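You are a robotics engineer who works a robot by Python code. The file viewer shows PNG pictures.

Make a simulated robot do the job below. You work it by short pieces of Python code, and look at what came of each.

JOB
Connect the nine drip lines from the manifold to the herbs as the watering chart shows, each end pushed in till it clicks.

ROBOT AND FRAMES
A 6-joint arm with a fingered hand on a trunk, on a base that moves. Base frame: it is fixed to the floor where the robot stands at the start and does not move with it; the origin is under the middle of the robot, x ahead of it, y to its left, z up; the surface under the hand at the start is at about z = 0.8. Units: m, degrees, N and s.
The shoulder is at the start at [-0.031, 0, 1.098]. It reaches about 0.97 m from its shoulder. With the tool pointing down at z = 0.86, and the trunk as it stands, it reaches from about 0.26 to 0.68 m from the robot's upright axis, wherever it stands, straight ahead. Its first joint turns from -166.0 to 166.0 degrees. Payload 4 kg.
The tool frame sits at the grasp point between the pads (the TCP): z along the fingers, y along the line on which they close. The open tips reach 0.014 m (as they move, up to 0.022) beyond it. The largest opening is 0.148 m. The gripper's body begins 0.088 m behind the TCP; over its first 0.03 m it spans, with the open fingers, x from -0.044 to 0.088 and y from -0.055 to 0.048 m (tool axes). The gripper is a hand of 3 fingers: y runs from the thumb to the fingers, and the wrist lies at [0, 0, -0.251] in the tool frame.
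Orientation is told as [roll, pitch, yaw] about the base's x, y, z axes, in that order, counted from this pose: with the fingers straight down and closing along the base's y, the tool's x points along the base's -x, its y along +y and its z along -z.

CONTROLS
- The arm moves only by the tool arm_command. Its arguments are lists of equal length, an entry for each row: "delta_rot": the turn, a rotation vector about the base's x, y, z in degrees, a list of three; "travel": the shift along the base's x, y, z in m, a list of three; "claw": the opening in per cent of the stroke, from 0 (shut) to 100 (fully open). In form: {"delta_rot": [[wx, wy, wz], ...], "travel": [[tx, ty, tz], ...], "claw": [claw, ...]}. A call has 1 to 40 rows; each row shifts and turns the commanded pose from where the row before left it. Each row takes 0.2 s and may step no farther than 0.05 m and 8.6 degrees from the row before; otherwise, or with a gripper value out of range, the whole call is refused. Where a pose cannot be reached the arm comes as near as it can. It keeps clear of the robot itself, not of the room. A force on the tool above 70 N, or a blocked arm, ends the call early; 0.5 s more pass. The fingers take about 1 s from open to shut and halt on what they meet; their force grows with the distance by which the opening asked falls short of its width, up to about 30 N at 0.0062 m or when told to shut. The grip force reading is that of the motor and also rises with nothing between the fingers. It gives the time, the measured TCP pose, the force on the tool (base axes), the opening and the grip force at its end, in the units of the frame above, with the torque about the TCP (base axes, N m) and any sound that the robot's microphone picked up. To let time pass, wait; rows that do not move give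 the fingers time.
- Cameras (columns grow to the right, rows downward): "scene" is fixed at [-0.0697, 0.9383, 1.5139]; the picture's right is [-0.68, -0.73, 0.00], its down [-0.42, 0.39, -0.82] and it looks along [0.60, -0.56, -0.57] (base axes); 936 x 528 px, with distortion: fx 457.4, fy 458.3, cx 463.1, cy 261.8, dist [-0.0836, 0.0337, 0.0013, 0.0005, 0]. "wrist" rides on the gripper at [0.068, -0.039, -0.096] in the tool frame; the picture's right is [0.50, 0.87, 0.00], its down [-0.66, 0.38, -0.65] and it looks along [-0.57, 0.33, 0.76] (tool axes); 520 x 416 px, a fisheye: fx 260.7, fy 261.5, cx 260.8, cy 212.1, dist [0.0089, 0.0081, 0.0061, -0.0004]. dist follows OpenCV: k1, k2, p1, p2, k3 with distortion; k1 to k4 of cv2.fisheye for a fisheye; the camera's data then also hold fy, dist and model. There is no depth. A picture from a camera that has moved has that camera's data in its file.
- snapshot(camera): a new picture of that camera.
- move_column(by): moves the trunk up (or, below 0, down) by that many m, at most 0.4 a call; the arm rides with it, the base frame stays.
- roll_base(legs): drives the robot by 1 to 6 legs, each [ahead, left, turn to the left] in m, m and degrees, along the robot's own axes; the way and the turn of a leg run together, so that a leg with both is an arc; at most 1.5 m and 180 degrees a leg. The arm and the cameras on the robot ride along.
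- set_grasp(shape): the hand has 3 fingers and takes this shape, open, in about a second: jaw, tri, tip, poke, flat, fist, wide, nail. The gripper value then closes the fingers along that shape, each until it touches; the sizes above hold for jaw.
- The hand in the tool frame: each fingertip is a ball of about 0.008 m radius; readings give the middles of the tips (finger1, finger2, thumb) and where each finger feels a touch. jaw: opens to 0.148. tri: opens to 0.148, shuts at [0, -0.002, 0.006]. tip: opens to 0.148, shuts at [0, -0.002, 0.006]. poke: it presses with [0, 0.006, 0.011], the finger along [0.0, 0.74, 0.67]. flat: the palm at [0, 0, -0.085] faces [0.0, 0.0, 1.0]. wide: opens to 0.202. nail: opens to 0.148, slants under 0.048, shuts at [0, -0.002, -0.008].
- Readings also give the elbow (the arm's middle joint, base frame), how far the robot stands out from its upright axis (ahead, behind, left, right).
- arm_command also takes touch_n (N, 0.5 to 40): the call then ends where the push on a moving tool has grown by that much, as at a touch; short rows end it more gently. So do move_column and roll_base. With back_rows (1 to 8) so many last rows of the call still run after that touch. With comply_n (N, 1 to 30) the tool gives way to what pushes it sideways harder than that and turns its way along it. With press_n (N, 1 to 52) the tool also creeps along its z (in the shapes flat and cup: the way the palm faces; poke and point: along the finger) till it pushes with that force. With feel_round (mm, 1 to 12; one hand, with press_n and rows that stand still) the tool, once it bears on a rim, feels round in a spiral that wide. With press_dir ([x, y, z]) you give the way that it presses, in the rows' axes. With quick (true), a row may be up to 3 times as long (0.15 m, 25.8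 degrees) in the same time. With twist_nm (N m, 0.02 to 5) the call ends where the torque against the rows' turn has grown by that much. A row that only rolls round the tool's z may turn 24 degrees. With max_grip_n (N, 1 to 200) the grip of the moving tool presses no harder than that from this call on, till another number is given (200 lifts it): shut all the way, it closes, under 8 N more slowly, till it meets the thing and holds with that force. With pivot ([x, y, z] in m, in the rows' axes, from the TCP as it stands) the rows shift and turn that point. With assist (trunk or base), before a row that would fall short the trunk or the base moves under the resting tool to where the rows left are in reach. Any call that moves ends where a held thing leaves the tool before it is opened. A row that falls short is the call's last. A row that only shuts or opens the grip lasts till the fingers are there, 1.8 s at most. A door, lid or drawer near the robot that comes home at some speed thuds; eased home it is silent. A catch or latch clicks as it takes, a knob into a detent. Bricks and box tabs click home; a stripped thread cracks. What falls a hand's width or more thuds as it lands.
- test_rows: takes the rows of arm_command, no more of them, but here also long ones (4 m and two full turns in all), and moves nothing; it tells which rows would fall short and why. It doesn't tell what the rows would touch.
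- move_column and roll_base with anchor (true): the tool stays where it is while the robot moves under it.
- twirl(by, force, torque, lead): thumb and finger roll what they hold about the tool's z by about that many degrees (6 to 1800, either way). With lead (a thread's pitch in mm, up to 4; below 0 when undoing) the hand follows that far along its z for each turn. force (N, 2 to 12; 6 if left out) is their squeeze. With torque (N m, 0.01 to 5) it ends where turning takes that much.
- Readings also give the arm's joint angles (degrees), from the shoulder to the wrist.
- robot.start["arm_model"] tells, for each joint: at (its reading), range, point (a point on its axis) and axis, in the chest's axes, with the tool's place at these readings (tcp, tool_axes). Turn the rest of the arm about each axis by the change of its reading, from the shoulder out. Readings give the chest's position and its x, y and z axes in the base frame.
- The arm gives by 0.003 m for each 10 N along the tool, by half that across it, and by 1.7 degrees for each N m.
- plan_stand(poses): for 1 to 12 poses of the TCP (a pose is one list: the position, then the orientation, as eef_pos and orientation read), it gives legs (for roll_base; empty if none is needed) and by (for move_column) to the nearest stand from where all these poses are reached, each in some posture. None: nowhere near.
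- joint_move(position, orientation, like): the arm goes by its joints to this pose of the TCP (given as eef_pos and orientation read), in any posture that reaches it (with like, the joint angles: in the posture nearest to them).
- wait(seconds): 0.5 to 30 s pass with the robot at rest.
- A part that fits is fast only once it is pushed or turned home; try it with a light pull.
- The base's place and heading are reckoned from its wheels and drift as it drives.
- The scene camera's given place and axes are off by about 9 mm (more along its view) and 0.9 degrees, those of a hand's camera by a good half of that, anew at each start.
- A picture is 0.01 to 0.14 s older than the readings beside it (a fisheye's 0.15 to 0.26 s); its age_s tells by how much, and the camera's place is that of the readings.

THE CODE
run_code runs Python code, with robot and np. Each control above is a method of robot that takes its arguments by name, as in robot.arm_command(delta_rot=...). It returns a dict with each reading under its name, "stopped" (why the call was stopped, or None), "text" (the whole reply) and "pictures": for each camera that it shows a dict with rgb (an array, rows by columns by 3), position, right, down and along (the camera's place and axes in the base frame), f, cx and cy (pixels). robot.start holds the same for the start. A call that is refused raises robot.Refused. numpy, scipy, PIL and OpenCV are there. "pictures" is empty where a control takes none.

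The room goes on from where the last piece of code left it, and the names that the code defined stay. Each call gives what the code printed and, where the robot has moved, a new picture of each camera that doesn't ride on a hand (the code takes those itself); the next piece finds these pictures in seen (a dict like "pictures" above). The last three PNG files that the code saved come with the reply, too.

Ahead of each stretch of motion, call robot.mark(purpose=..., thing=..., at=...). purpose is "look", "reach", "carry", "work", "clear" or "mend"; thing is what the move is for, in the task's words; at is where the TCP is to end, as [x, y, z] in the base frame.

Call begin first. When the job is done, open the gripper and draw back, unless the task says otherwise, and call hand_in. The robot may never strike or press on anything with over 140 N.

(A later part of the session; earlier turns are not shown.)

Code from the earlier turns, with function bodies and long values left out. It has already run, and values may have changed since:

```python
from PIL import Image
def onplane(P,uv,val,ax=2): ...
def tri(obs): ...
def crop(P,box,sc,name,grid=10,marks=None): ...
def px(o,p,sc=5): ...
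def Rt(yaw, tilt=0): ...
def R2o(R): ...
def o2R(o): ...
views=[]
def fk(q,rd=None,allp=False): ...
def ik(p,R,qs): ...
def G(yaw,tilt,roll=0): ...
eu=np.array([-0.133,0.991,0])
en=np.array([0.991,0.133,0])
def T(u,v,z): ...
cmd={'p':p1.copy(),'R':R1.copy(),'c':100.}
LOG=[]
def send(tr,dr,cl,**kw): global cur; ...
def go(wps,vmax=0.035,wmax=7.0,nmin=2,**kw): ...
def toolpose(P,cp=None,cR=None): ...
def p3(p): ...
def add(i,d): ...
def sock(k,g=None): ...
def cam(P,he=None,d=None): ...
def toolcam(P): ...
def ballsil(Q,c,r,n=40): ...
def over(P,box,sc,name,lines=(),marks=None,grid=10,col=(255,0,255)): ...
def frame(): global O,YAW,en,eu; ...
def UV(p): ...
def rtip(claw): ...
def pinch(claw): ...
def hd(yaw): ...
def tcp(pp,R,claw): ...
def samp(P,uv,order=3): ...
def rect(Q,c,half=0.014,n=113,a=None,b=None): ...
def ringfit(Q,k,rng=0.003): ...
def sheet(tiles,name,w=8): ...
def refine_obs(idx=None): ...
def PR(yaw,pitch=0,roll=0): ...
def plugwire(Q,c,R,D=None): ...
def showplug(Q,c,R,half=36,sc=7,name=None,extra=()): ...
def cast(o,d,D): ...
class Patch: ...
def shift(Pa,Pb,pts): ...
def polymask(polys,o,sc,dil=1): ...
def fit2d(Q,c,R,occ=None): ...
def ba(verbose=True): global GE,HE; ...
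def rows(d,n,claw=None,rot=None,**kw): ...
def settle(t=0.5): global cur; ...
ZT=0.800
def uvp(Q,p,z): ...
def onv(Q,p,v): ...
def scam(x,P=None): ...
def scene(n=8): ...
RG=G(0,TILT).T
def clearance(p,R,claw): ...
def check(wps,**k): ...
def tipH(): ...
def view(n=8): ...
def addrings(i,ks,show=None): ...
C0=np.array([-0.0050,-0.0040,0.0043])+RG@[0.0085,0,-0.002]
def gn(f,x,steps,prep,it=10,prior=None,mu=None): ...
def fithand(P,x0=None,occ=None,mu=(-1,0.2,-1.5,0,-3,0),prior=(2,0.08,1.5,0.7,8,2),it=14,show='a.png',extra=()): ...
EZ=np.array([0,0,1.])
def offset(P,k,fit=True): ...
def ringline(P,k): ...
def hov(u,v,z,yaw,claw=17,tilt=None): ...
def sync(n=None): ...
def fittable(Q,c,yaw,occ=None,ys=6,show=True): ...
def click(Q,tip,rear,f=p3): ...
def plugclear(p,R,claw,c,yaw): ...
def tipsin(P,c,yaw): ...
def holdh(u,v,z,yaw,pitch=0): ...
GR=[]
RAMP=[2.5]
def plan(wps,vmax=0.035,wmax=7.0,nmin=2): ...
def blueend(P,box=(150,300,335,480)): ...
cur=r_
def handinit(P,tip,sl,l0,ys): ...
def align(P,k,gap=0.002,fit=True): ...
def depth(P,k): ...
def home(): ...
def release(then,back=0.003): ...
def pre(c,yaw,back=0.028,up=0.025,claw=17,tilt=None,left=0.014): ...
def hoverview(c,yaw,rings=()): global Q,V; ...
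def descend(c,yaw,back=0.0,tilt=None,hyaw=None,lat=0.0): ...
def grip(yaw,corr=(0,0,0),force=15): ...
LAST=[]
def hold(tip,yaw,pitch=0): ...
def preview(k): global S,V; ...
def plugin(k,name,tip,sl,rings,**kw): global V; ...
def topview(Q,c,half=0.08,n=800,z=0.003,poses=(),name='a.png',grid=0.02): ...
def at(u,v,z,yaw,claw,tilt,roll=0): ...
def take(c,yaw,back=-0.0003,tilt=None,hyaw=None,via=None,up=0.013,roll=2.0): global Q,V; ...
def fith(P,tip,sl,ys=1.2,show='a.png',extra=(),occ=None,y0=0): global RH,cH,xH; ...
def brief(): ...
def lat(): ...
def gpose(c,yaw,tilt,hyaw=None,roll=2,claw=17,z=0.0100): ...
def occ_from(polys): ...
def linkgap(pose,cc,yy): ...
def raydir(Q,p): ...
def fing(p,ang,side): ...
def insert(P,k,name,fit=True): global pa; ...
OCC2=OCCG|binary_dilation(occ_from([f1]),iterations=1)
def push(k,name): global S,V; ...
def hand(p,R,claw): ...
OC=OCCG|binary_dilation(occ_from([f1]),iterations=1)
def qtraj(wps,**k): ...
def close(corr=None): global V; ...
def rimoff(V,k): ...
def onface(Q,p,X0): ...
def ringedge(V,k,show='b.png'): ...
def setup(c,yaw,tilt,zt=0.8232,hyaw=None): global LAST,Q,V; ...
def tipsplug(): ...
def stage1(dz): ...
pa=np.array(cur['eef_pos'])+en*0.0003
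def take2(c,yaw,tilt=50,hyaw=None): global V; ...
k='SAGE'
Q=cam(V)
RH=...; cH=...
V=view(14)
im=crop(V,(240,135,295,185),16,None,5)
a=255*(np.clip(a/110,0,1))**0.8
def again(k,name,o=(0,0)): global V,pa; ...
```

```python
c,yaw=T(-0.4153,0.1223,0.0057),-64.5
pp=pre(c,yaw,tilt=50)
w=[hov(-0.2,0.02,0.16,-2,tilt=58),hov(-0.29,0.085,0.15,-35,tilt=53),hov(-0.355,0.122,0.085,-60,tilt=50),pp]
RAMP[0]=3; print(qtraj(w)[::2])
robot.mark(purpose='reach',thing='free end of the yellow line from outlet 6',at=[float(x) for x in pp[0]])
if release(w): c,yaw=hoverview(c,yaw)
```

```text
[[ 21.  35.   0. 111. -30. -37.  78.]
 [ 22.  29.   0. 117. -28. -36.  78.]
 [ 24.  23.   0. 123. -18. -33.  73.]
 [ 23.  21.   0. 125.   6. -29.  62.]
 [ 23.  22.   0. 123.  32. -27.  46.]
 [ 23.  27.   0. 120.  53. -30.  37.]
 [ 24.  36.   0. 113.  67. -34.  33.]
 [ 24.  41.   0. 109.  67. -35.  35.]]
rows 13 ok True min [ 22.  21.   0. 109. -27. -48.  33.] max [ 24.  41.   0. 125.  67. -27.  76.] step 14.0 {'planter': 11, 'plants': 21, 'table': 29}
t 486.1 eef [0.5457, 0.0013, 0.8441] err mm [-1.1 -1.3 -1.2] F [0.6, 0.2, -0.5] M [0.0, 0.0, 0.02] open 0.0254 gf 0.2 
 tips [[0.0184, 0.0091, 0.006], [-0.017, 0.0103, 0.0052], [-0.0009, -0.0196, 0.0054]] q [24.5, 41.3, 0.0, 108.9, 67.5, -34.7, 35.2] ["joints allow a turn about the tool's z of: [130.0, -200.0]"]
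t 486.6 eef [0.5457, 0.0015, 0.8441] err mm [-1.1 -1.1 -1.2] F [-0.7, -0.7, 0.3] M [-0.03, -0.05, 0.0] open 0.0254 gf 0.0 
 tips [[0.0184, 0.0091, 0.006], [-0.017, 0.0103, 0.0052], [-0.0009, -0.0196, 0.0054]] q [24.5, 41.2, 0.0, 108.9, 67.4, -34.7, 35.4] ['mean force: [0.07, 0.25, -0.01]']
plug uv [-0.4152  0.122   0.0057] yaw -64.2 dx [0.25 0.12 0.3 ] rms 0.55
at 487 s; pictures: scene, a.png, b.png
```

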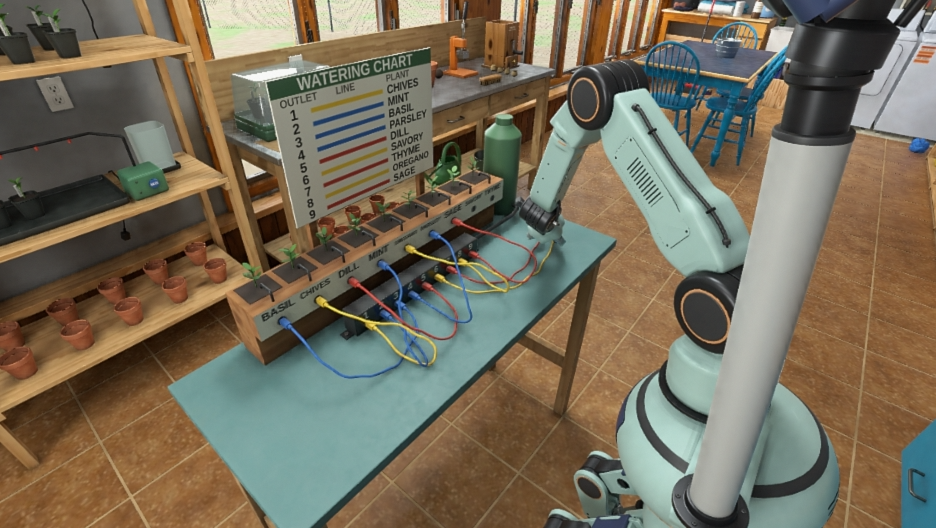

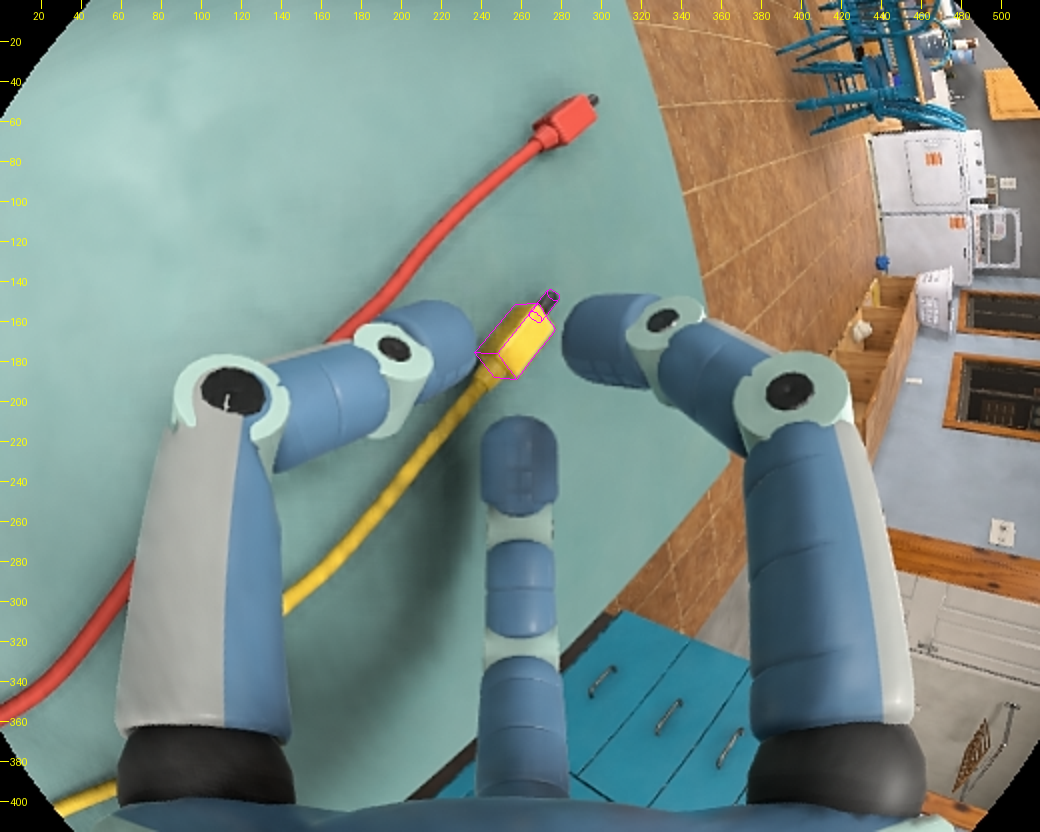

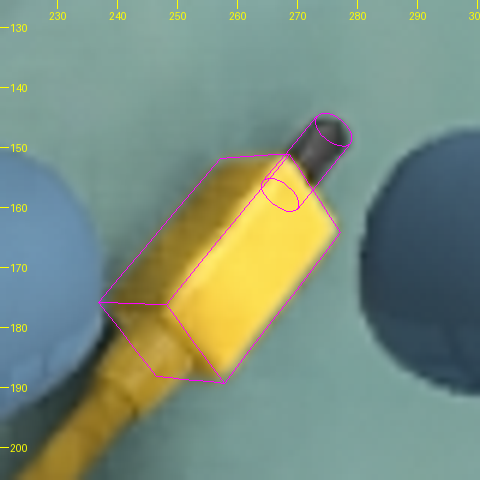

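```python
topview(Q,c+0*eu,0.08,800,0.002,[gpose(c,yaw,50)],name='a.png')
cT,yT=click(Q,(296.5,48.5),(269,71),f=lambda p:p); cT,yT,t=fittable(Q,cT,yT); t.save('b.png')
```

```text
plug uv [-0.4685  0.0572  0.0057] yaw -64.8 dx [-0.88  1.46 -1.01] rms 0.64
at 487 s; pictures: a.png, b.png
```

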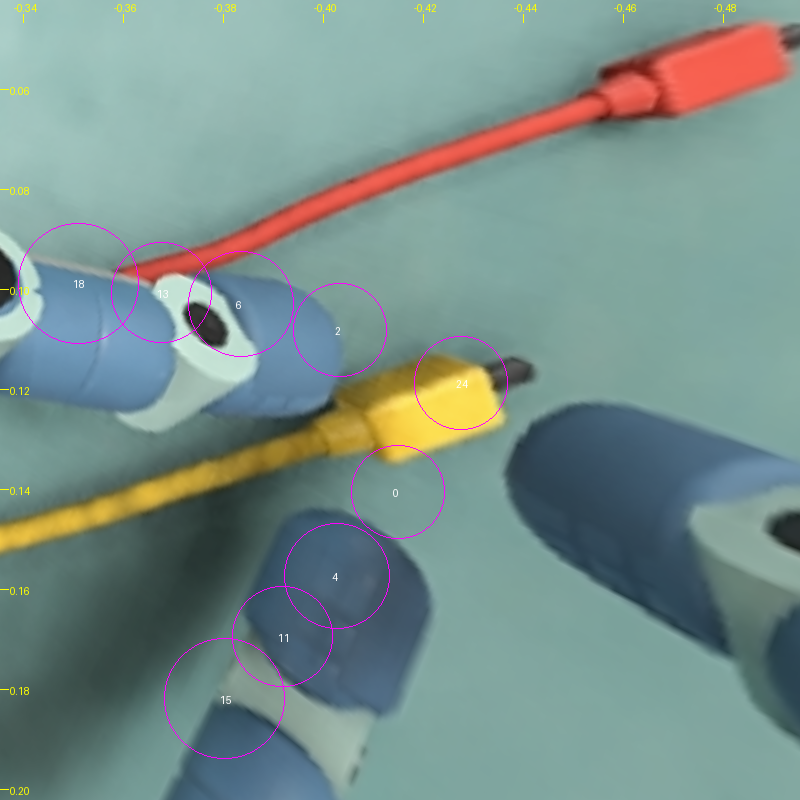

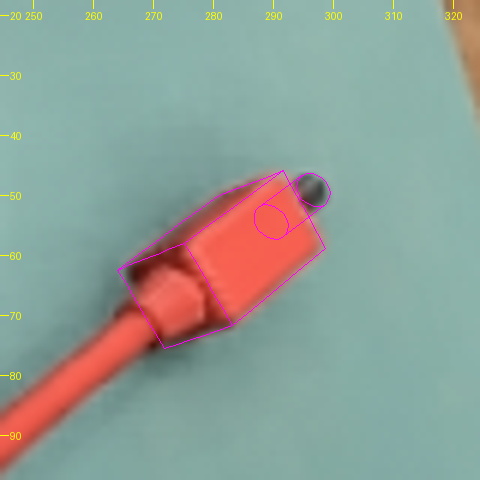

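```python
def take2(c,yaw,tilt=50,hyaw=None,zf=0.8187):
    global V
    r_=setup(c,yaw,tilt,0.8226,hyaw)
    if r_ is None: return
    d=PR(LAST[1])@np.array(LAST[2])*1e-3; h=tipsplug().mean()
    dz=cmd['p'][2]-zf
    print('corr',LAST[2].round(1),'dz',round(dz*1e3,1))
    if np.abs(LAST[2]).max()>4 or any(t_ is not None for t_ in (cur.get('touch') or [])): print('NOT closing'); return
    send([d*0.8-EZ*dz*0.3,d*0.2-EZ*dz*0.35,-EZ*dz*0.35,EZ*0,EZ*0],np.zeros((5,3)),[14.7,12.5,10.3,0,0],max_grip_n=15); brief()
    GR.clear(); GR.append((cur['fingertips'],cur.get('touch')))
    print('tips in grip frame',((np.array(cur['fingertips'])-C0)@RG*1e3).round(1).tolist())
    V=view(6); crop(V,(200,130,300,230),8,'b.png',10)
robot.mark(purpose='reach',thing='free end of the yellow line from outlet 6',at=[float(x) for x in gpose(c,yaw,50)[0]])
RAMP[0]=2.5; take2(c,yaw,50)
```

```text
rows 5 ok True min [ 24.  41.   0. 107.  58. -35.  36.] max [ 28.  45.   0. 109.  67. -33.  43.] step 3.0 {'table': 5}
t 487.9 eef [0.5477, -0.0308, 0.8212] err mm [ 1.4 -1.8 -1.4] F [0.0, 0.2, 0.6] M [0.0, 0.03, -0.02] open 0.0254 gf 0.0 
 tips [[0.0184, 0.0091, 0.006], [-0.017, 0.0103, 0.0052], [-0.0009, -0.0196, 0.0054]] q [28.5, 45.0, 0.0, 106.4, 58.3, -33.1, 42.3] ["joints allow a turn about the tool's z of: [130.0, -210.0]"]
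t 488.4 eef [0.5476, -0.0306, 0.8217] err mm [ 1.3 -1.6 -0.9] F [0.2, -0.2, 0.4] M [-0.02, -0.01, -0.01] open 0.0254 gf 0.0 
 tips [[0.0184, 0.0091, 0.006], [-0.017, 0.0103, 0.0052], [-0.0009, -0.0196, 0.0054]] q [28.5, 45.0, 0.0, 106.5, 58.3, -33.1, 42.3] ['mean force: [0.32, 0.34, 0.2]']
plug uv [-0.415   0.122   0.0057] yaw -63.6 dx [0.06 0.22 0.58] rms 0.87
tips in plug frame [[15.7, 0.3, 28.0], [-4.5, -17.5, 5.0], [-4.7, 16.4, 5.2]] mid [-4.6 -0.6  5.1]
side tips above table [10.5 10.7] touch None
corr [-1.6  0.8  0. ] dz 3.9
t 490.0 eef [0.5467, -0.0296, 0.8193] err mm [ 0.5 -2.4  0.6] F [-0.8, -0.1, -0.3] M [0.01, 0.01, 0.0] open 0.0179 gf 10.6 
 tips [[0.002, 0.0009, -0.0006], [-0.0098, 0.0082, 0.0032], [-0.0003, -0.014, 0.0043]] q [28.2, 45.3, 0.0, 106.4, 58.2, -33.3, 42.7] ['mean force: [-0.31, -0.04, 0.19]', 'touch: [[-0.003, 0.0024, 0.005], [-0.0068, 0.0032, 0.0025], [-0.0019, -0.0071, 0.0042]]', "joints allow a turn about the tool's z of: [130.0, -210.0]"]
tips in grip frame [[-8.1, -0.7, 11.8], [-8.4, -13.0, 4.2], [-9.0, 11.0, 1.2]]
at 490 s; pictures: scene, c.png, b.png
```

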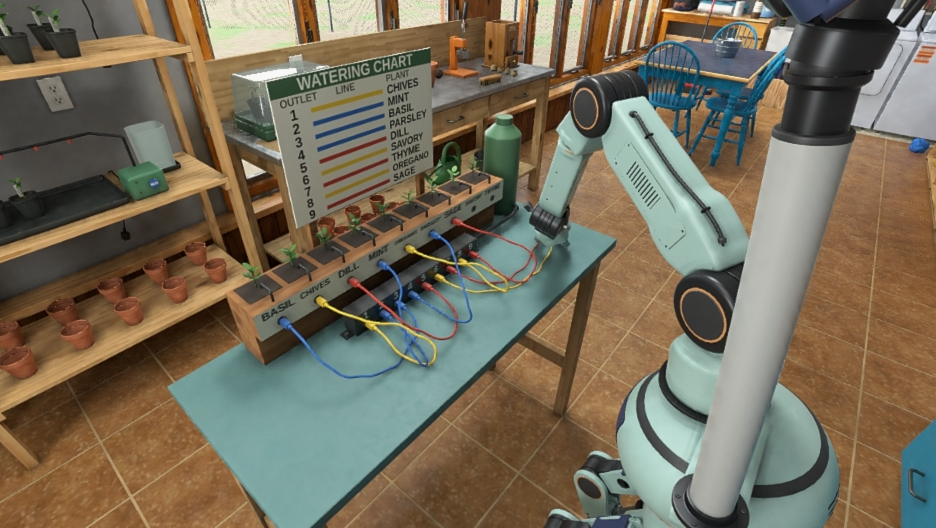

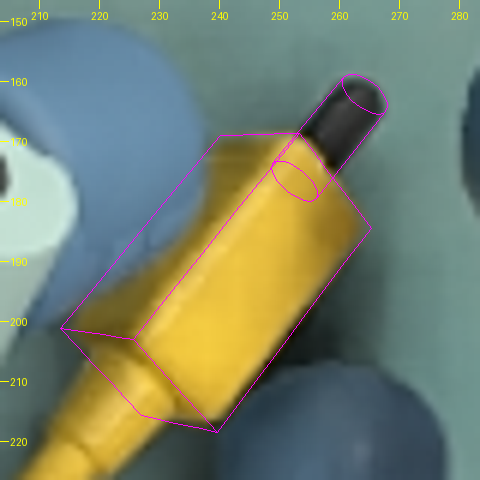

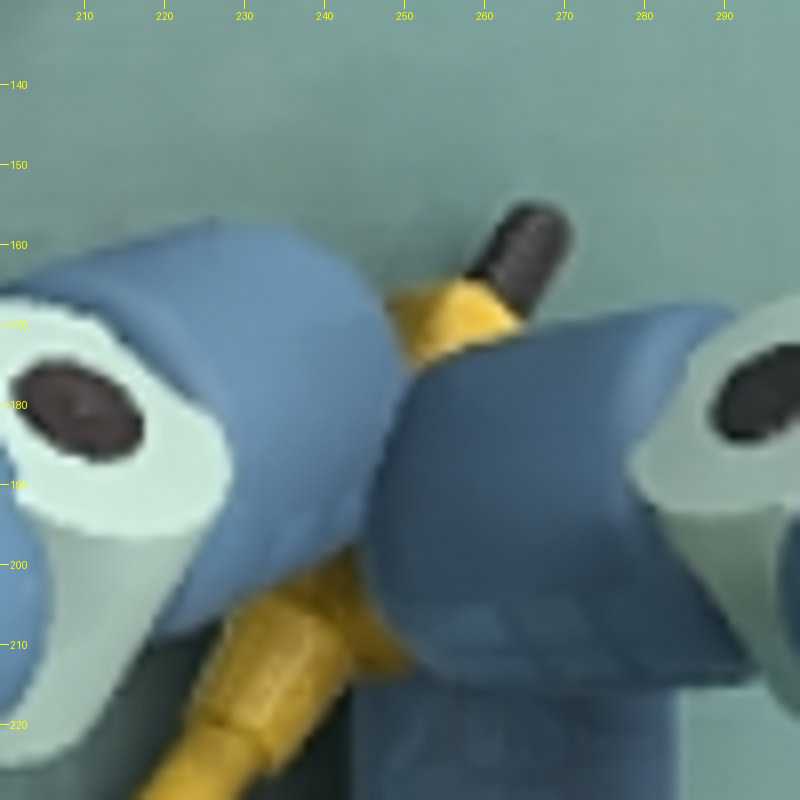

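```python
k='SAVORY'
fith(V,(266.5,158),(227.5,222.5),ys=3,occ=OCC2); tp_=((np.array(cur['fingertips'])-cH)@RH*1e3); print(tp_.round(1).tolist())
if tp_[1:,2].mean()<4.3:
    sync(); cH=C0+RG@np.array([-2.0,-0.8,-1.6])*1e-3; RH=RG@PR(0,1.5)
    w=[holdh(-0.405,0.12,0.04,-59,-4),holdh(-0.35,0.09,0.125,-36,4),holdh(-0.28,0.035,0.165,-8,5),holdh(-0.256,-0.003,0.13,5.5,-1),hold(sock(k)-0.013*en,YAW)]
    RAMP[0]=3.5; ok=check(w); print(qtraj(w)[::2])
    if ok:
        robot.mark(purpose='carry',thing='yellow line from outlet 6 to the savory socket',at=[float(x) for x in w[-1][0]])
        go(w); RAMP[0]=2.5; GR.append((cur['fingertips'],cur.get('touch'))); preview(k); GR.append((cur['fingertips'],cur.get('touch')))
```

```text
lat -1.29 init [-3.  -1.3 -1.9  4.2  2.6  0. ] inhand [-2.19 -1.29 -2.27  2.37  1.78 -1.96] rms 0.64 tip [20.58 -0.09 -1.56] px [[267.3 158.1]]
[[-5.5, 0.0, 14.3], [-6.5, -11.9, 6.3], [-6.2, 12.2, 4.1]]
at 490 s; pictures: a.png
```

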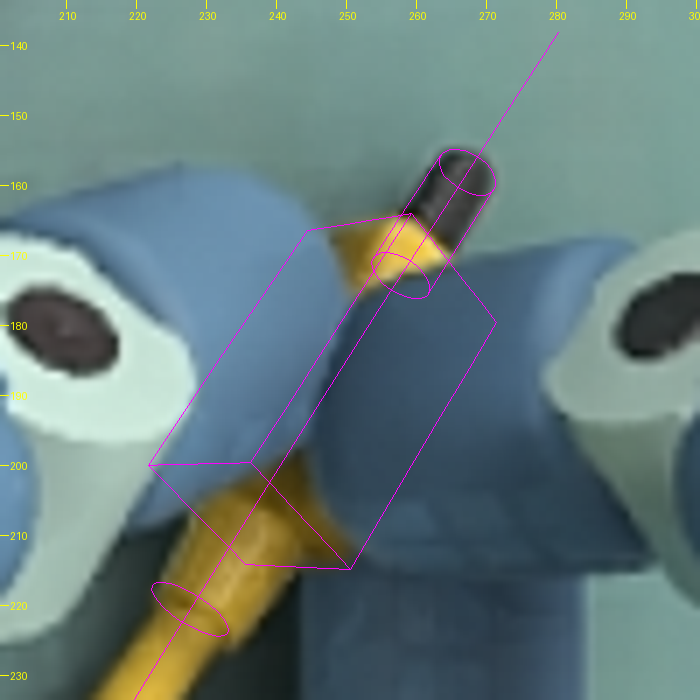

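```python
Q=cam(V); print('plug centre',UV(Q['tp2']+Q['tR2']@cH).round(4)); tipsplug()
print('touch heights',[((np.array(cur['eef_pos'])+o2R(cur['orientation'])@np.array(t_))[2]-ZT).round(4) for t_ in cur['touch']])
print([((np.array(t_)-cH)@RH*1e3).round(1) for t_ in cur['touch'] if t_ is not None])
V=view(10); crop(V,(205,140,295,235),9,'b.png',10)
```

```text
plug centre [-0.4155  0.1215  0.0062]
side tips above table [13.5 11.4] touch [[-0.003, 0.0024, 0.005], [-0.0068, 0.0032, 0.0025], [-0.0019, -0.0071, 0.0042]]
touch heights [np.float64(0.0149), np.float64(0.0142), np.float64(0.0128)]
[array([-3. , -3.7,  8.1]), array([-6.8, -6.1,  7. ]), array([-5.4,  5.3,  5.6])]
at 490 s; pictures: b.png
```

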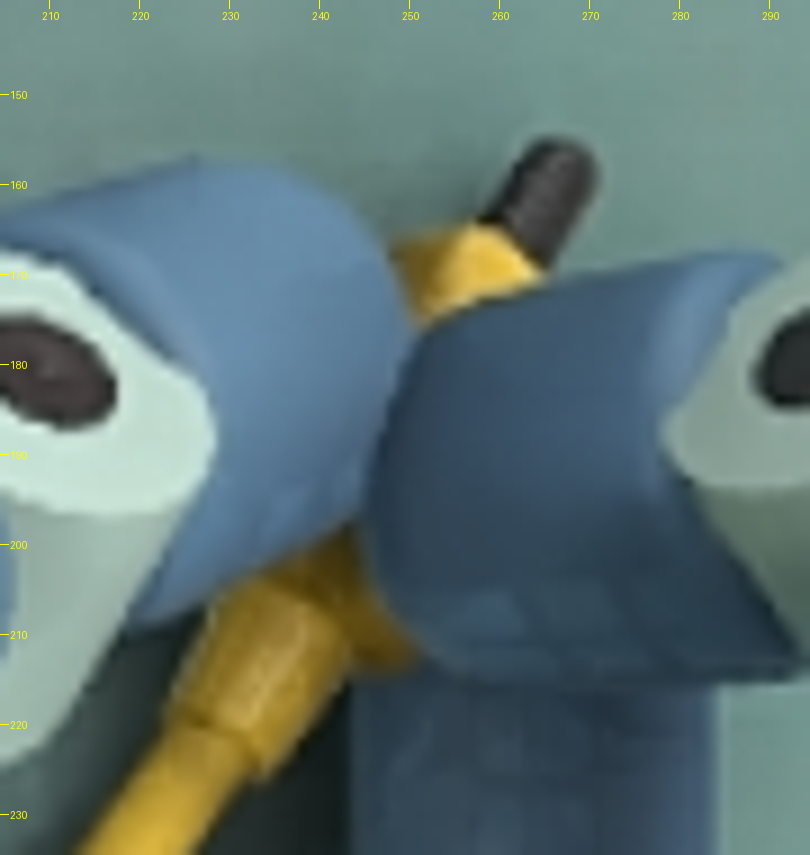

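```python
settle(0.6); GR.append((cur['fingertips'],cur.get('touch'))); V=view(8); crop(V,(205,140,295,235),9,'b.png',10); tipsplug()
```

```text
t 490.6 eef [0.5467, -0.0297, 0.8193] err mm [ 0.5 -2.5  0.6] F [0.1, 0.1, -0.7] M [0.0, 0.02, -0.02] open 0.0166 gf 12.1 
 tips [[0.0014, 0.0009, -0.0011], [-0.0098, 0.0068, 0.0047], [-0.0003, -0.014, 0.0043]] q [28.2, 45.4, 0.0, 106.4, 58.2, -33.3, 42.7] ['mean force: [-0.34, -0.05, 0.02]', 'touch: [[-0.003, 0.0016, 0.0048], [-0.0068, 0.002, 0.0042], [-0.0026, -0.0095, 0.0045]]']
side tips above table [12.  11.4] touch [[-0.003, 0.0016, 0.0048], [-0.0068, 0.002, 0.0042], [-0.0026, -0.0095, 0.0045]]
at 491 s; pictures: scene, b.png
```

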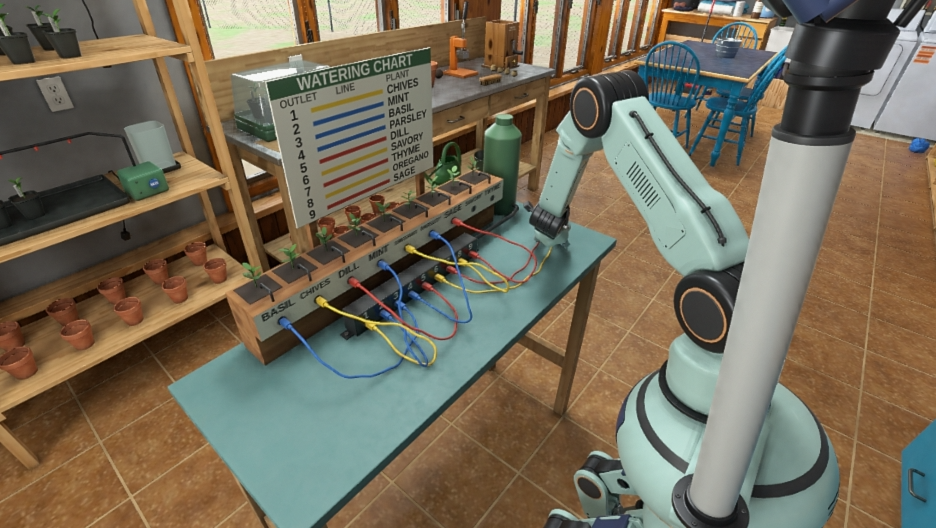

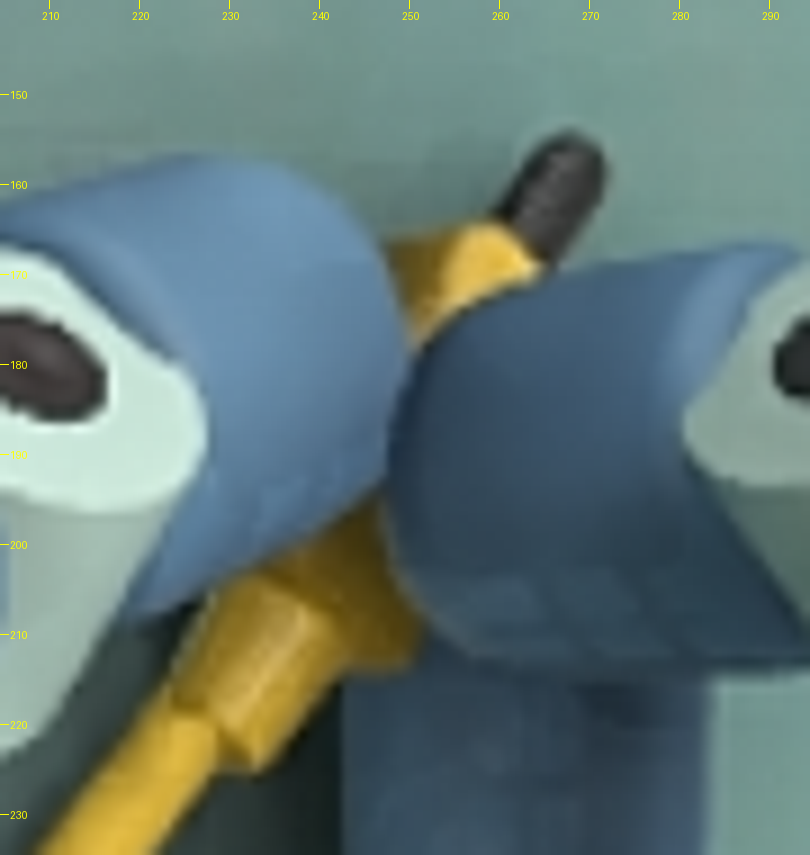

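```python
sync(); cH=C0+RG@np.array([-2.0,-0.8,-1.6])*1e-3; RH=RG@PR(0,1.5)
w=[holdh(-0.405,0.12,0.04,-59,-4),holdh(-0.35,0.09,0.12,-36,3),holdh(-0.28,0.035,0.155,-8,4),holdh(-0.256,-0.003,0.127,5.5,-1),hold(sock(k)-0.013*en,YAW)]
RAMP[0]=4; ok=check(w,vmax=0.03); print(qtraj(w,vmax=0.03)[::2])
if ok:
    robot.mark(purpose='carry',thing='yellow line from outlet 6 to the savory socket',at=[float(x) for x in w[-1][0]])
    go(w,vmax=0.03); RAMP[0]=2.5; GR.append((cur['fingertips'],cur.get('touch'))); preview(k); GR.append((cur['fingertips'],cur.get('touch')))
```

```text
rows 13 ok True min [ 27.  27.   0. 107. -49. -43.  43.] max [ 33.  45.   0. 125.  58. -33.  89.] step 13.0 {'planter': 27, 'table': 5}
[[ 28.  45.   0. 107.  58. -33.  43.]
 [ 27.  42.   0. 111.  52. -37.  45.]
 [ 28.  35.   0. 120.  33. -40.  54.]
 [ 29.  29.   0. 125.  11. -43.  61.]
 [ 31.  27.   0. 125. -12. -41.  70.]
 [ 32.  29.   0. 117. -37. -39.  82.]
 [ 32.  35.   0. 110. -49. -37.  89.]]
t 493.7 eef [0.6601, 0.1428, 0.919] err mm [-1.5  1.9 -0.6] F [0.0, 0.3, -0.1] M [0.0, -0.02, 0.03] open 0.0147 gf 15.2 
 tips [[-0.0011, -0.0014, -0.0014], [-0.0098, 0.0061, 0.0042], [-0.0003, -0.014, 0.0043]] q [31.6, 35.8, 0.0, 108.7, -48.7, -37.5, 89.2] ['touch: [[-0.0056, -0.0005, 0.0059], [-0.0072, 0.0027, 0.0039], [-0.0026, -0.0093, 0.0039]]', "joints allow a turn about the tool's z of: [80.0, -260.0]"]
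t 494.2 eef [0.66, 0.1428, 0.9194] err mm [-1.6  1.9 -0.2] F [-0.9, 0.6, -0.8] M [-0.01, 0.01, -0.01] open 0.0147 gf 15.0 
 tips [[-0.0011, -0.0014, -0.0014], [-0.0098, 0.0061, 0.0042], [0.0003, -0.0144, 0.0053]] q [31.6, 35.8, 0.0, 108.7, -48.6, -37.5, 89.1] ['mean force: [0.24, -0.07, 0.18]', 'touch: [[-0.0056, 0.0008, 0.0061], [-0.007, 0.0014, 0.0041], [-0.0016, -0.0095, 0.0046]]']
at 494 s; pictures: scene, b.png, a.png
```

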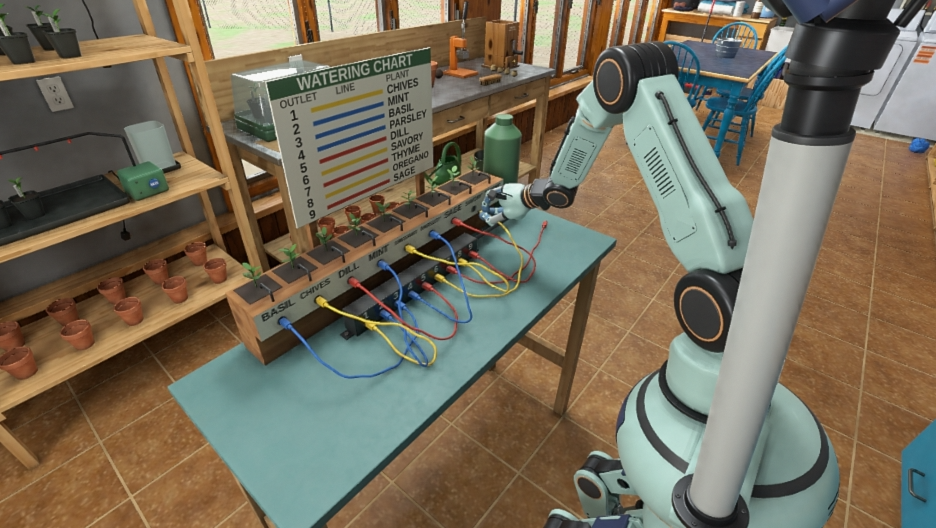

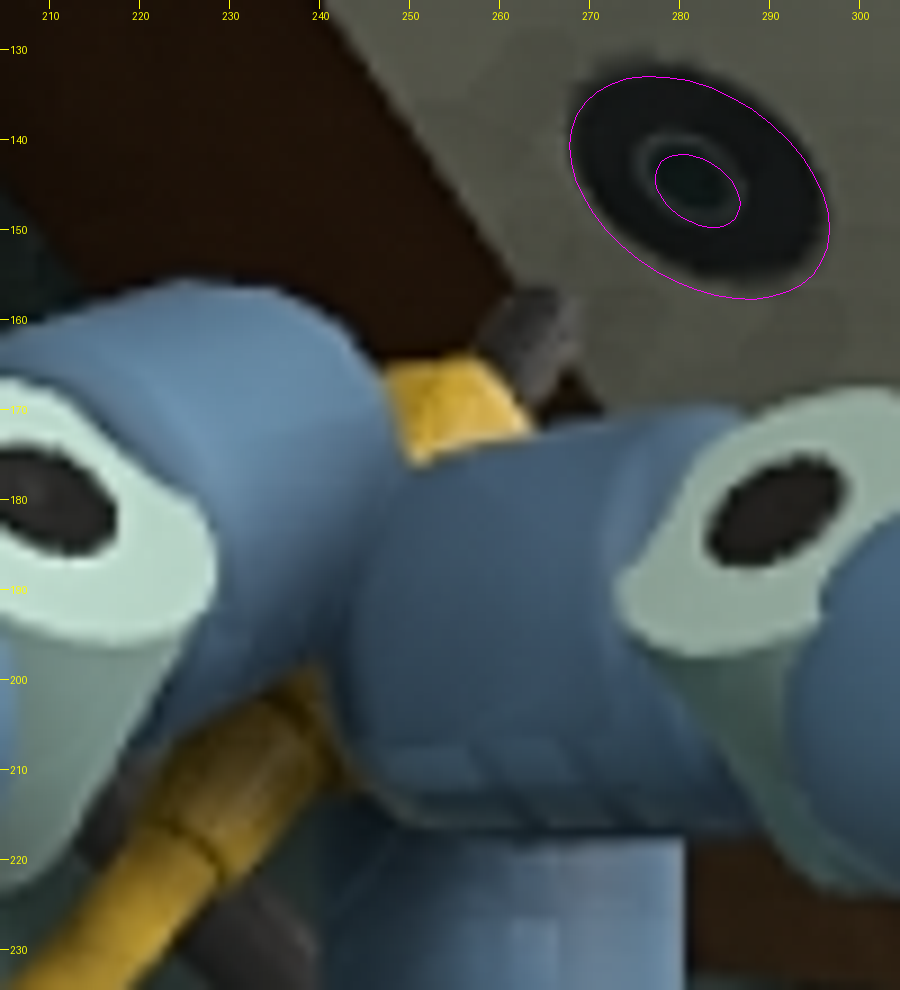

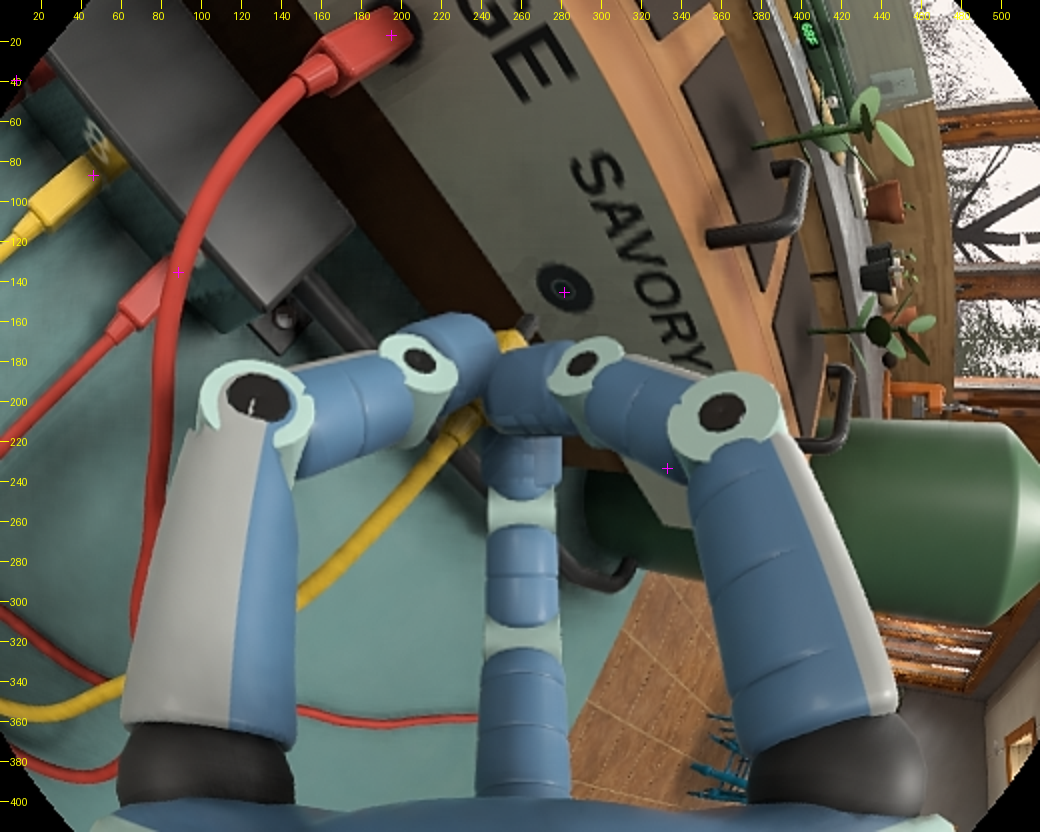

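```python
addrings(len(views)-1,['SAVORY']); ba(False); fith(V,(264.7,159.5),(225,218.5),ys=2.5,occ=OCC2,extra=ringline(V,k)); print(offset(V,k)); print(((np.array(cur['fingertips'])-cH)@RH*1e3).round(1).tolist())
```

```text
SAVORY [1.07 0.49]; 
lat 0.1 init [-2.6  0.1 -2.8 -0.6 -0.8  0. ] inhand [-2.93  0.1  -2.53 -0.81  0.25 -0.96] rms 0.45 tip [19.87 -0.3  -2.43] px [[265.8 159.4]]
socket SAVORY - tip (in,left,up) mm [15.66 -2.07  1.55] ring res [-0.    0.03  0.01] plug yaw -1.2 pitch -1.0
[ 0.0157 -0.0021  0.0015]
[[-7.9, -0.6, 11.5], [-5.0, -11.3, 5.2], [-5.2, 11.5, 3.7]]
at 494 s; pictures: a.png
```

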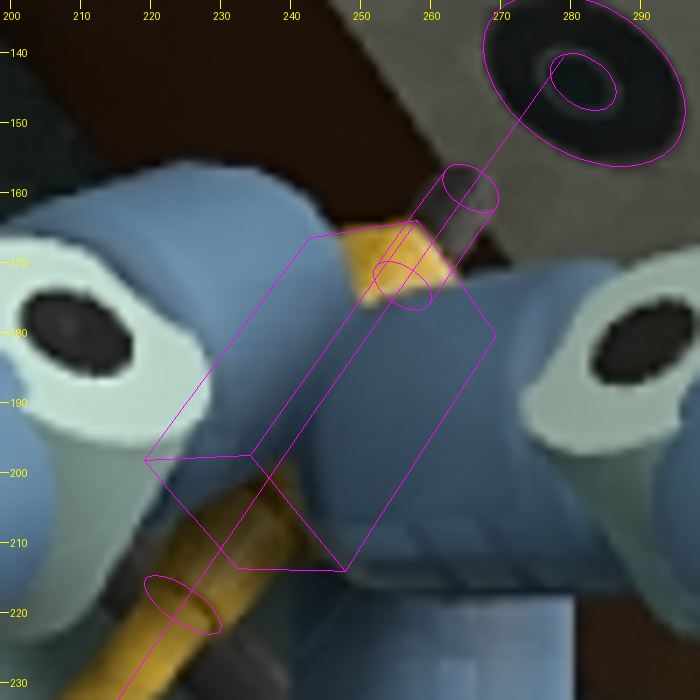

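```python
push(k,'yellow line from outlet 6 into the savory socket')
```

```text
shift [12.2 -1.3  1.1] turn [ 0.1 -1.   1.2]
left over (left,up) 2.9 0.3 gap 2.0
t 497.0 eef [0.6793, 0.1418, 0.9208] err mm [-2.6 -0.9 -0.1] F [-4.5, -0.6, 0.5] M [0.01, 0.08, -0.01] open 0.0146 gf 15.0 
 tips [[-0.0005, 0.0001, -0.0009], [-0.0098, 0.0061, 0.0042], [0.0002, -0.014, 0.0045]] q [31.1, 37.5, 0.0, 104.6, -50.9, -36.6, 91.8] ['touch: [[-0.0046, 0.0004, 0.0061], [-0.0078, 0.0022, 0.004], [-0.002, -0.0091, 0.0044]]', "joints allow a turn about the tool's z of: [80.0, -260.0]"]
depth about 3.6
t 499.2 eef [0.6883, 0.1427, 0.9207] err mm [-5.2 -1.3 -0.2] F [-13.9, -1.0, 2.1] M [-0.02, 0.11, 0.03] open 0.0151 gf 15.1 
 tips [[0.0, -0.0014, -0.0017], [-0.0098, 0.0061, 0.0042], [0.0002, -0.014, 0.0045]] q [30.5, 38.1, 0.0, 102.9, -51.7, -35.4, 93.1] ['touch: [[-0.0056, 0.0004, 0.0052], [-0.0082, 0.0008, 0.0044], [-0.0022, -0.0081, 0.0038]]', "joints allow a turn about the tool's z of: [80.0, -260.0]", 'heard: snap']
depth about 12.6
SNAP
at 499 s; pictures: scene, b.png, c.png
```

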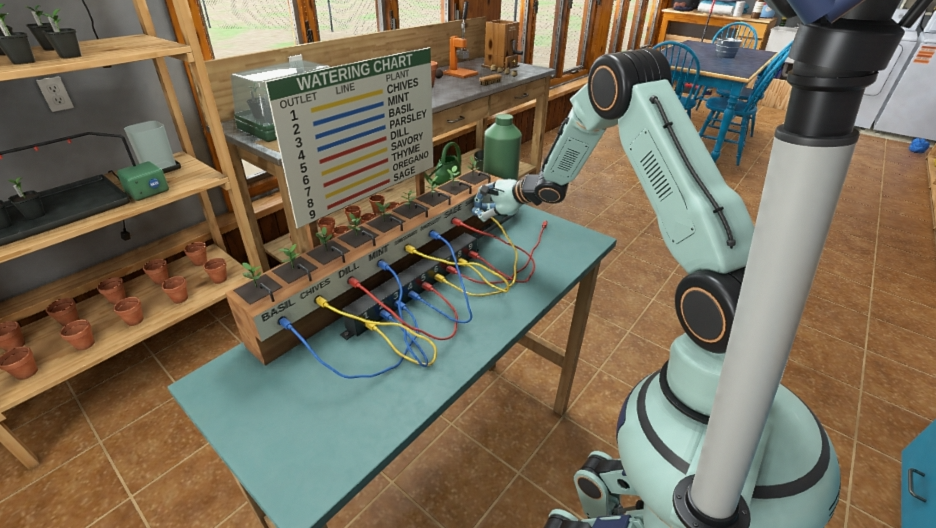

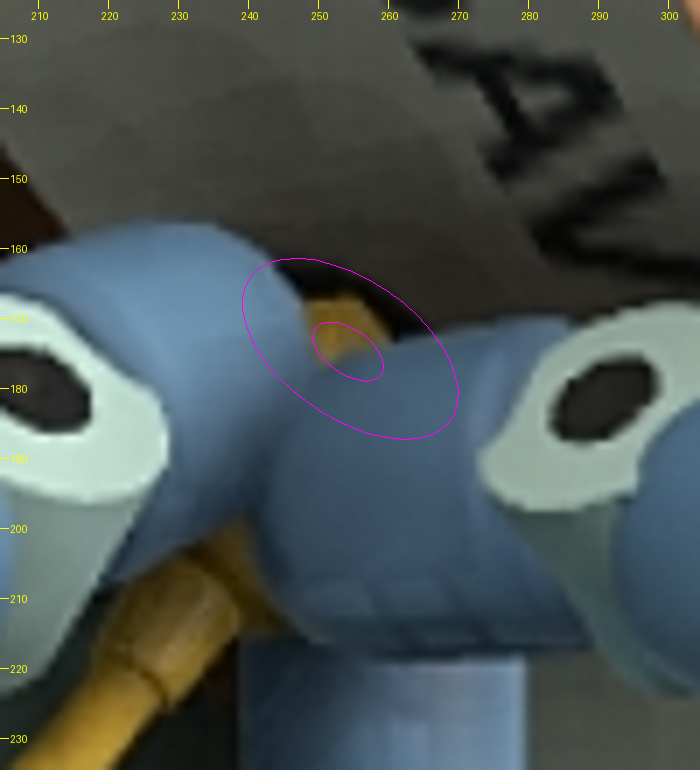

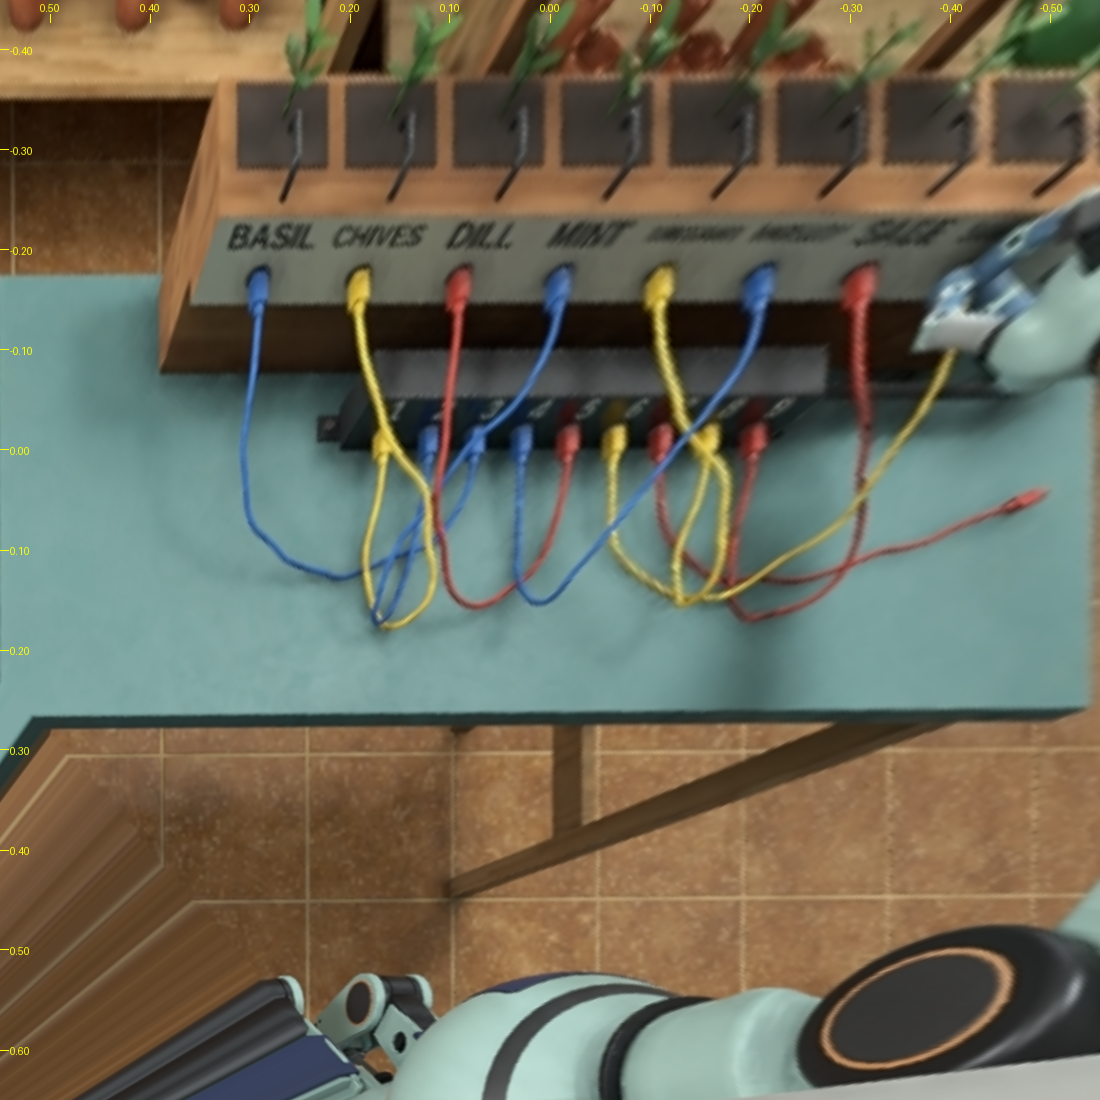

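```python
c,yaw=cT,yT
pp=pre(c,yaw,tilt=50)
w=[hov(-0.28,0.012,0.15,-3,tilt=57),hov(-0.355,0.048,0.13,-36,tilt=53),hov(-0.412,0.058,0.075,-60,tilt=50),pp]
RAMP[0]=3; print(qtraj(w)[::2])
robot.mark(purpose='reach',thing='free end of the red line from outlet 7',at=[float(x) for x in pp[0]])
if release(w): c,yaw=hoverview(c,yaw)
```

```text
[[ 30.  39.   0. 102. -52. -35.  93.]
 [ 32.  32.   0. 109. -46. -34.  91.]
 [ 31.  28.   0. 115. -27. -29.  81.]
 [ 29.  28.   0. 114.   2. -24.  65.]
 [ 28.  31.   0. 109.  37. -23.  41.]
 [ 27.  38.   0. 101.  68. -26.  22.]
 [ 27.  46.   0.  92.  81. -30.  16.]]
rows 13 ok True min [ 26.  28.   0.  90. -45. -45.  16.] max [ 32.  49.   0. 115.  83. -23.  87.] step 18.0 {'planter': 9, 'plants': 19, 'table': 29}
t 503.0 eef [0.6149, -0.0411, 0.8424] err mm [-2.8  1.9 -2.9] F [-0.3, 0.0, 0.4] M [0.04, 0.03, 0.01] open 0.0255 gf 0.0 
 tips [[0.0173, 0.0095, 0.0069], [-0.0183, 0.0103, 0.0066], [0.0002, -0.0198, 0.0059]] q [26.6, 48.4, 0.0, 91.0, 81.3, -31.0, 17.3] ["joints allow a turn about the tool's z of: [150.0, -190.0]"]
t 503.5 eef [0.6146, -0.0416, 0.8422] err mm [-3.1  1.4 -3.1] F [0.1, 0.0, -0.1] M [0.0, -0.01, -0.02] open 0.0255 gf 0.1 
 tips [[0.0173, 0.0095, 0.0069], [-0.0183, 0.0103, 0.0066], [0.0002, -0.0198, 0.0059]] q [26.6, 48.3, 0.0, 91.1, 81.1, -31.0, 17.5] ['mean force: [-0.03, -0.18, -0.35]']
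plug uv [-0.4685  0.0575  0.0057] yaw -64.3 dx [-0.15  0.05  0.5 ] rms 0.51
at 503 s; pictures: scene, a.png, b.png
```

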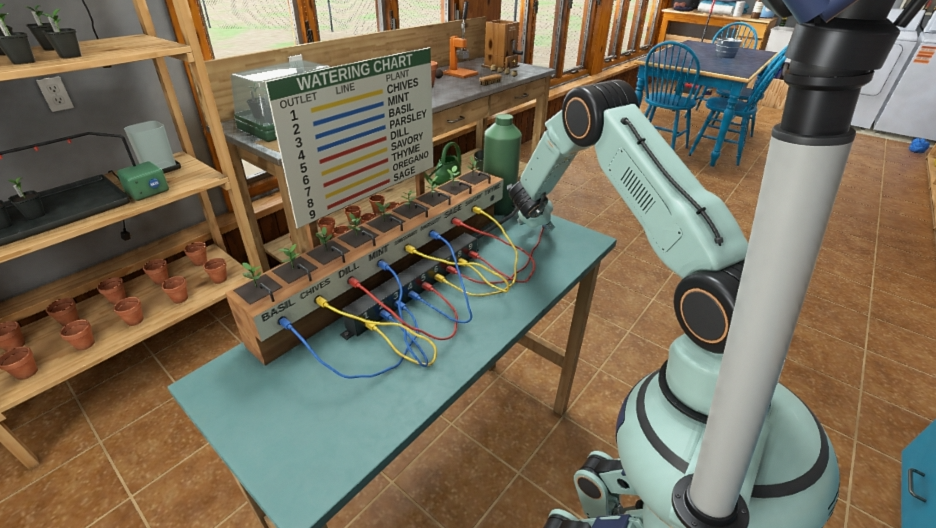

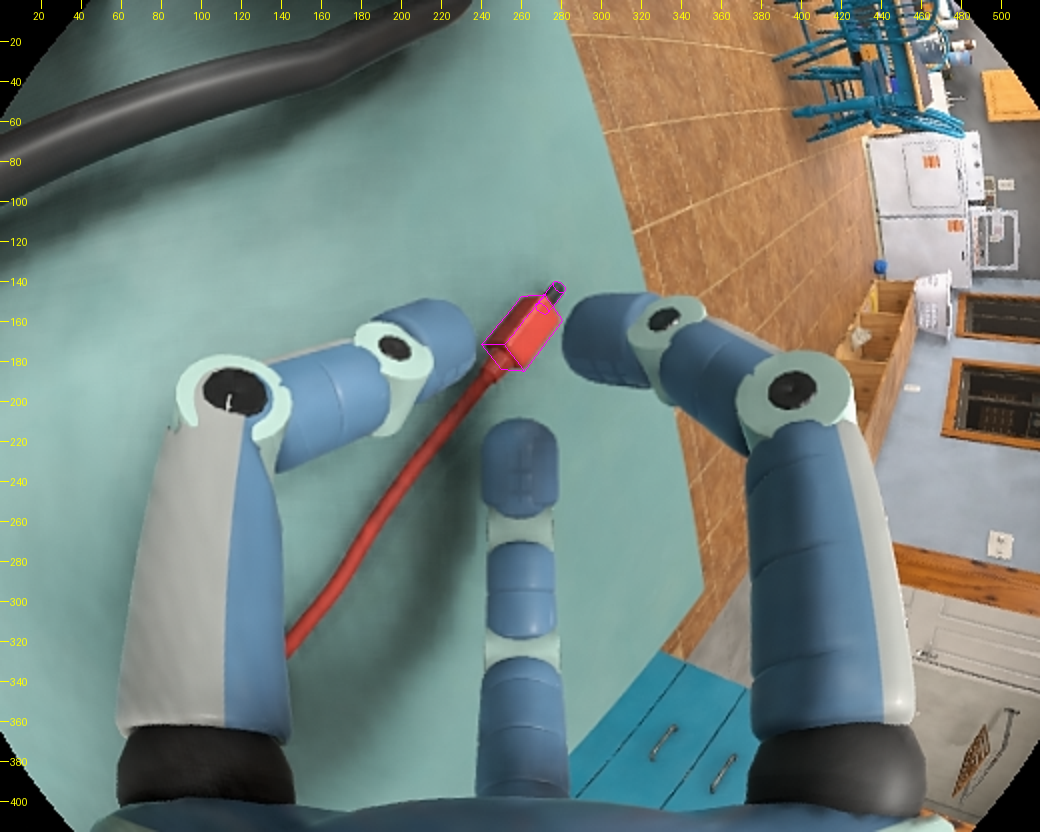

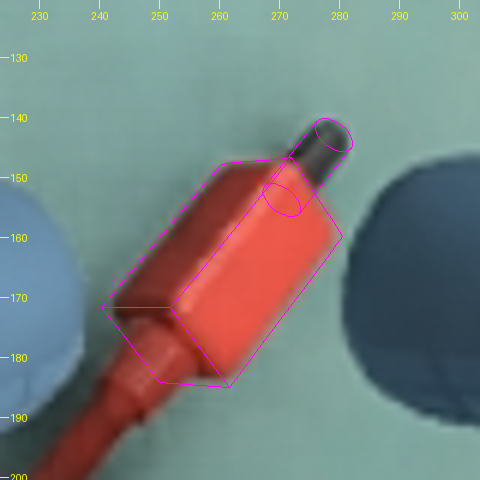

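```python
robot.mark(purpose='reach',thing='free end of the red line from outlet 7',at=[float(x) for x in gpose(c,yaw,50)[0]])
RAMP[0]=2.5; r_=setup(c,yaw,50,0.8232); tipsplug(); print(LAST[2])
```

```text
rows 5 ok True min [ 27.  48.   0.  88.  74. -31.  16.] max [ 30.  52.   0.  91.  82. -28.  23.] step 3.0 {'table': 6}
t 504.9 eef [0.6167, -0.0755, 0.8228] err mm [ 0.2 -0.8 -0.4] F [0.4, 0.3, 0.2] M [0.02, 0.0, 0.02] open 0.0255 gf 0.0 
 tips [[0.0173, 0.0095, 0.0069], [-0.0183, 0.0103, 0.0066], [0.0002, -0.0198, 0.0059]] q [30.2, 52.0, 0.0, 87.9, 74.4, -27.9, 22.7] ["joints allow a turn about the tool's z of: [150.0, -190.0]"]
t 505.4 eef [0.6166, -0.0752, 0.8228] err mm [ 0.1 -0.5 -0.4] F [0.2, -0.4, 0.4] M [0.0, 0.01, -0.01] open 0.0255 gf 0.1 
 tips [[0.0173, 0.0095, 0.0069], [-0.0183, 0.0103, 0.0066], [0.0002, -0.0198, 0.0059]] q [30.1, 52.0, 0.0, 88.0, 74.3, -27.9, 22.8] ['mean force: [0.21, -0.29, 0.04]']
plug uv [-0.4681  0.0575  0.0057] yaw -64.0 dx [-0.05  0.4   0.32] rms 0.76
tips in plug frame [[13.8, -1.0, 27.1], [-6.2, -18.4, 3.3], [-5.7, 16.8, 5.8]] mid [-6.  -0.8  4.6]
side tips above table [ 9.7 12.2] touch None
[-0.2305  1.0148  0.    ]
at 505 s; pictures: scene, c.png
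```

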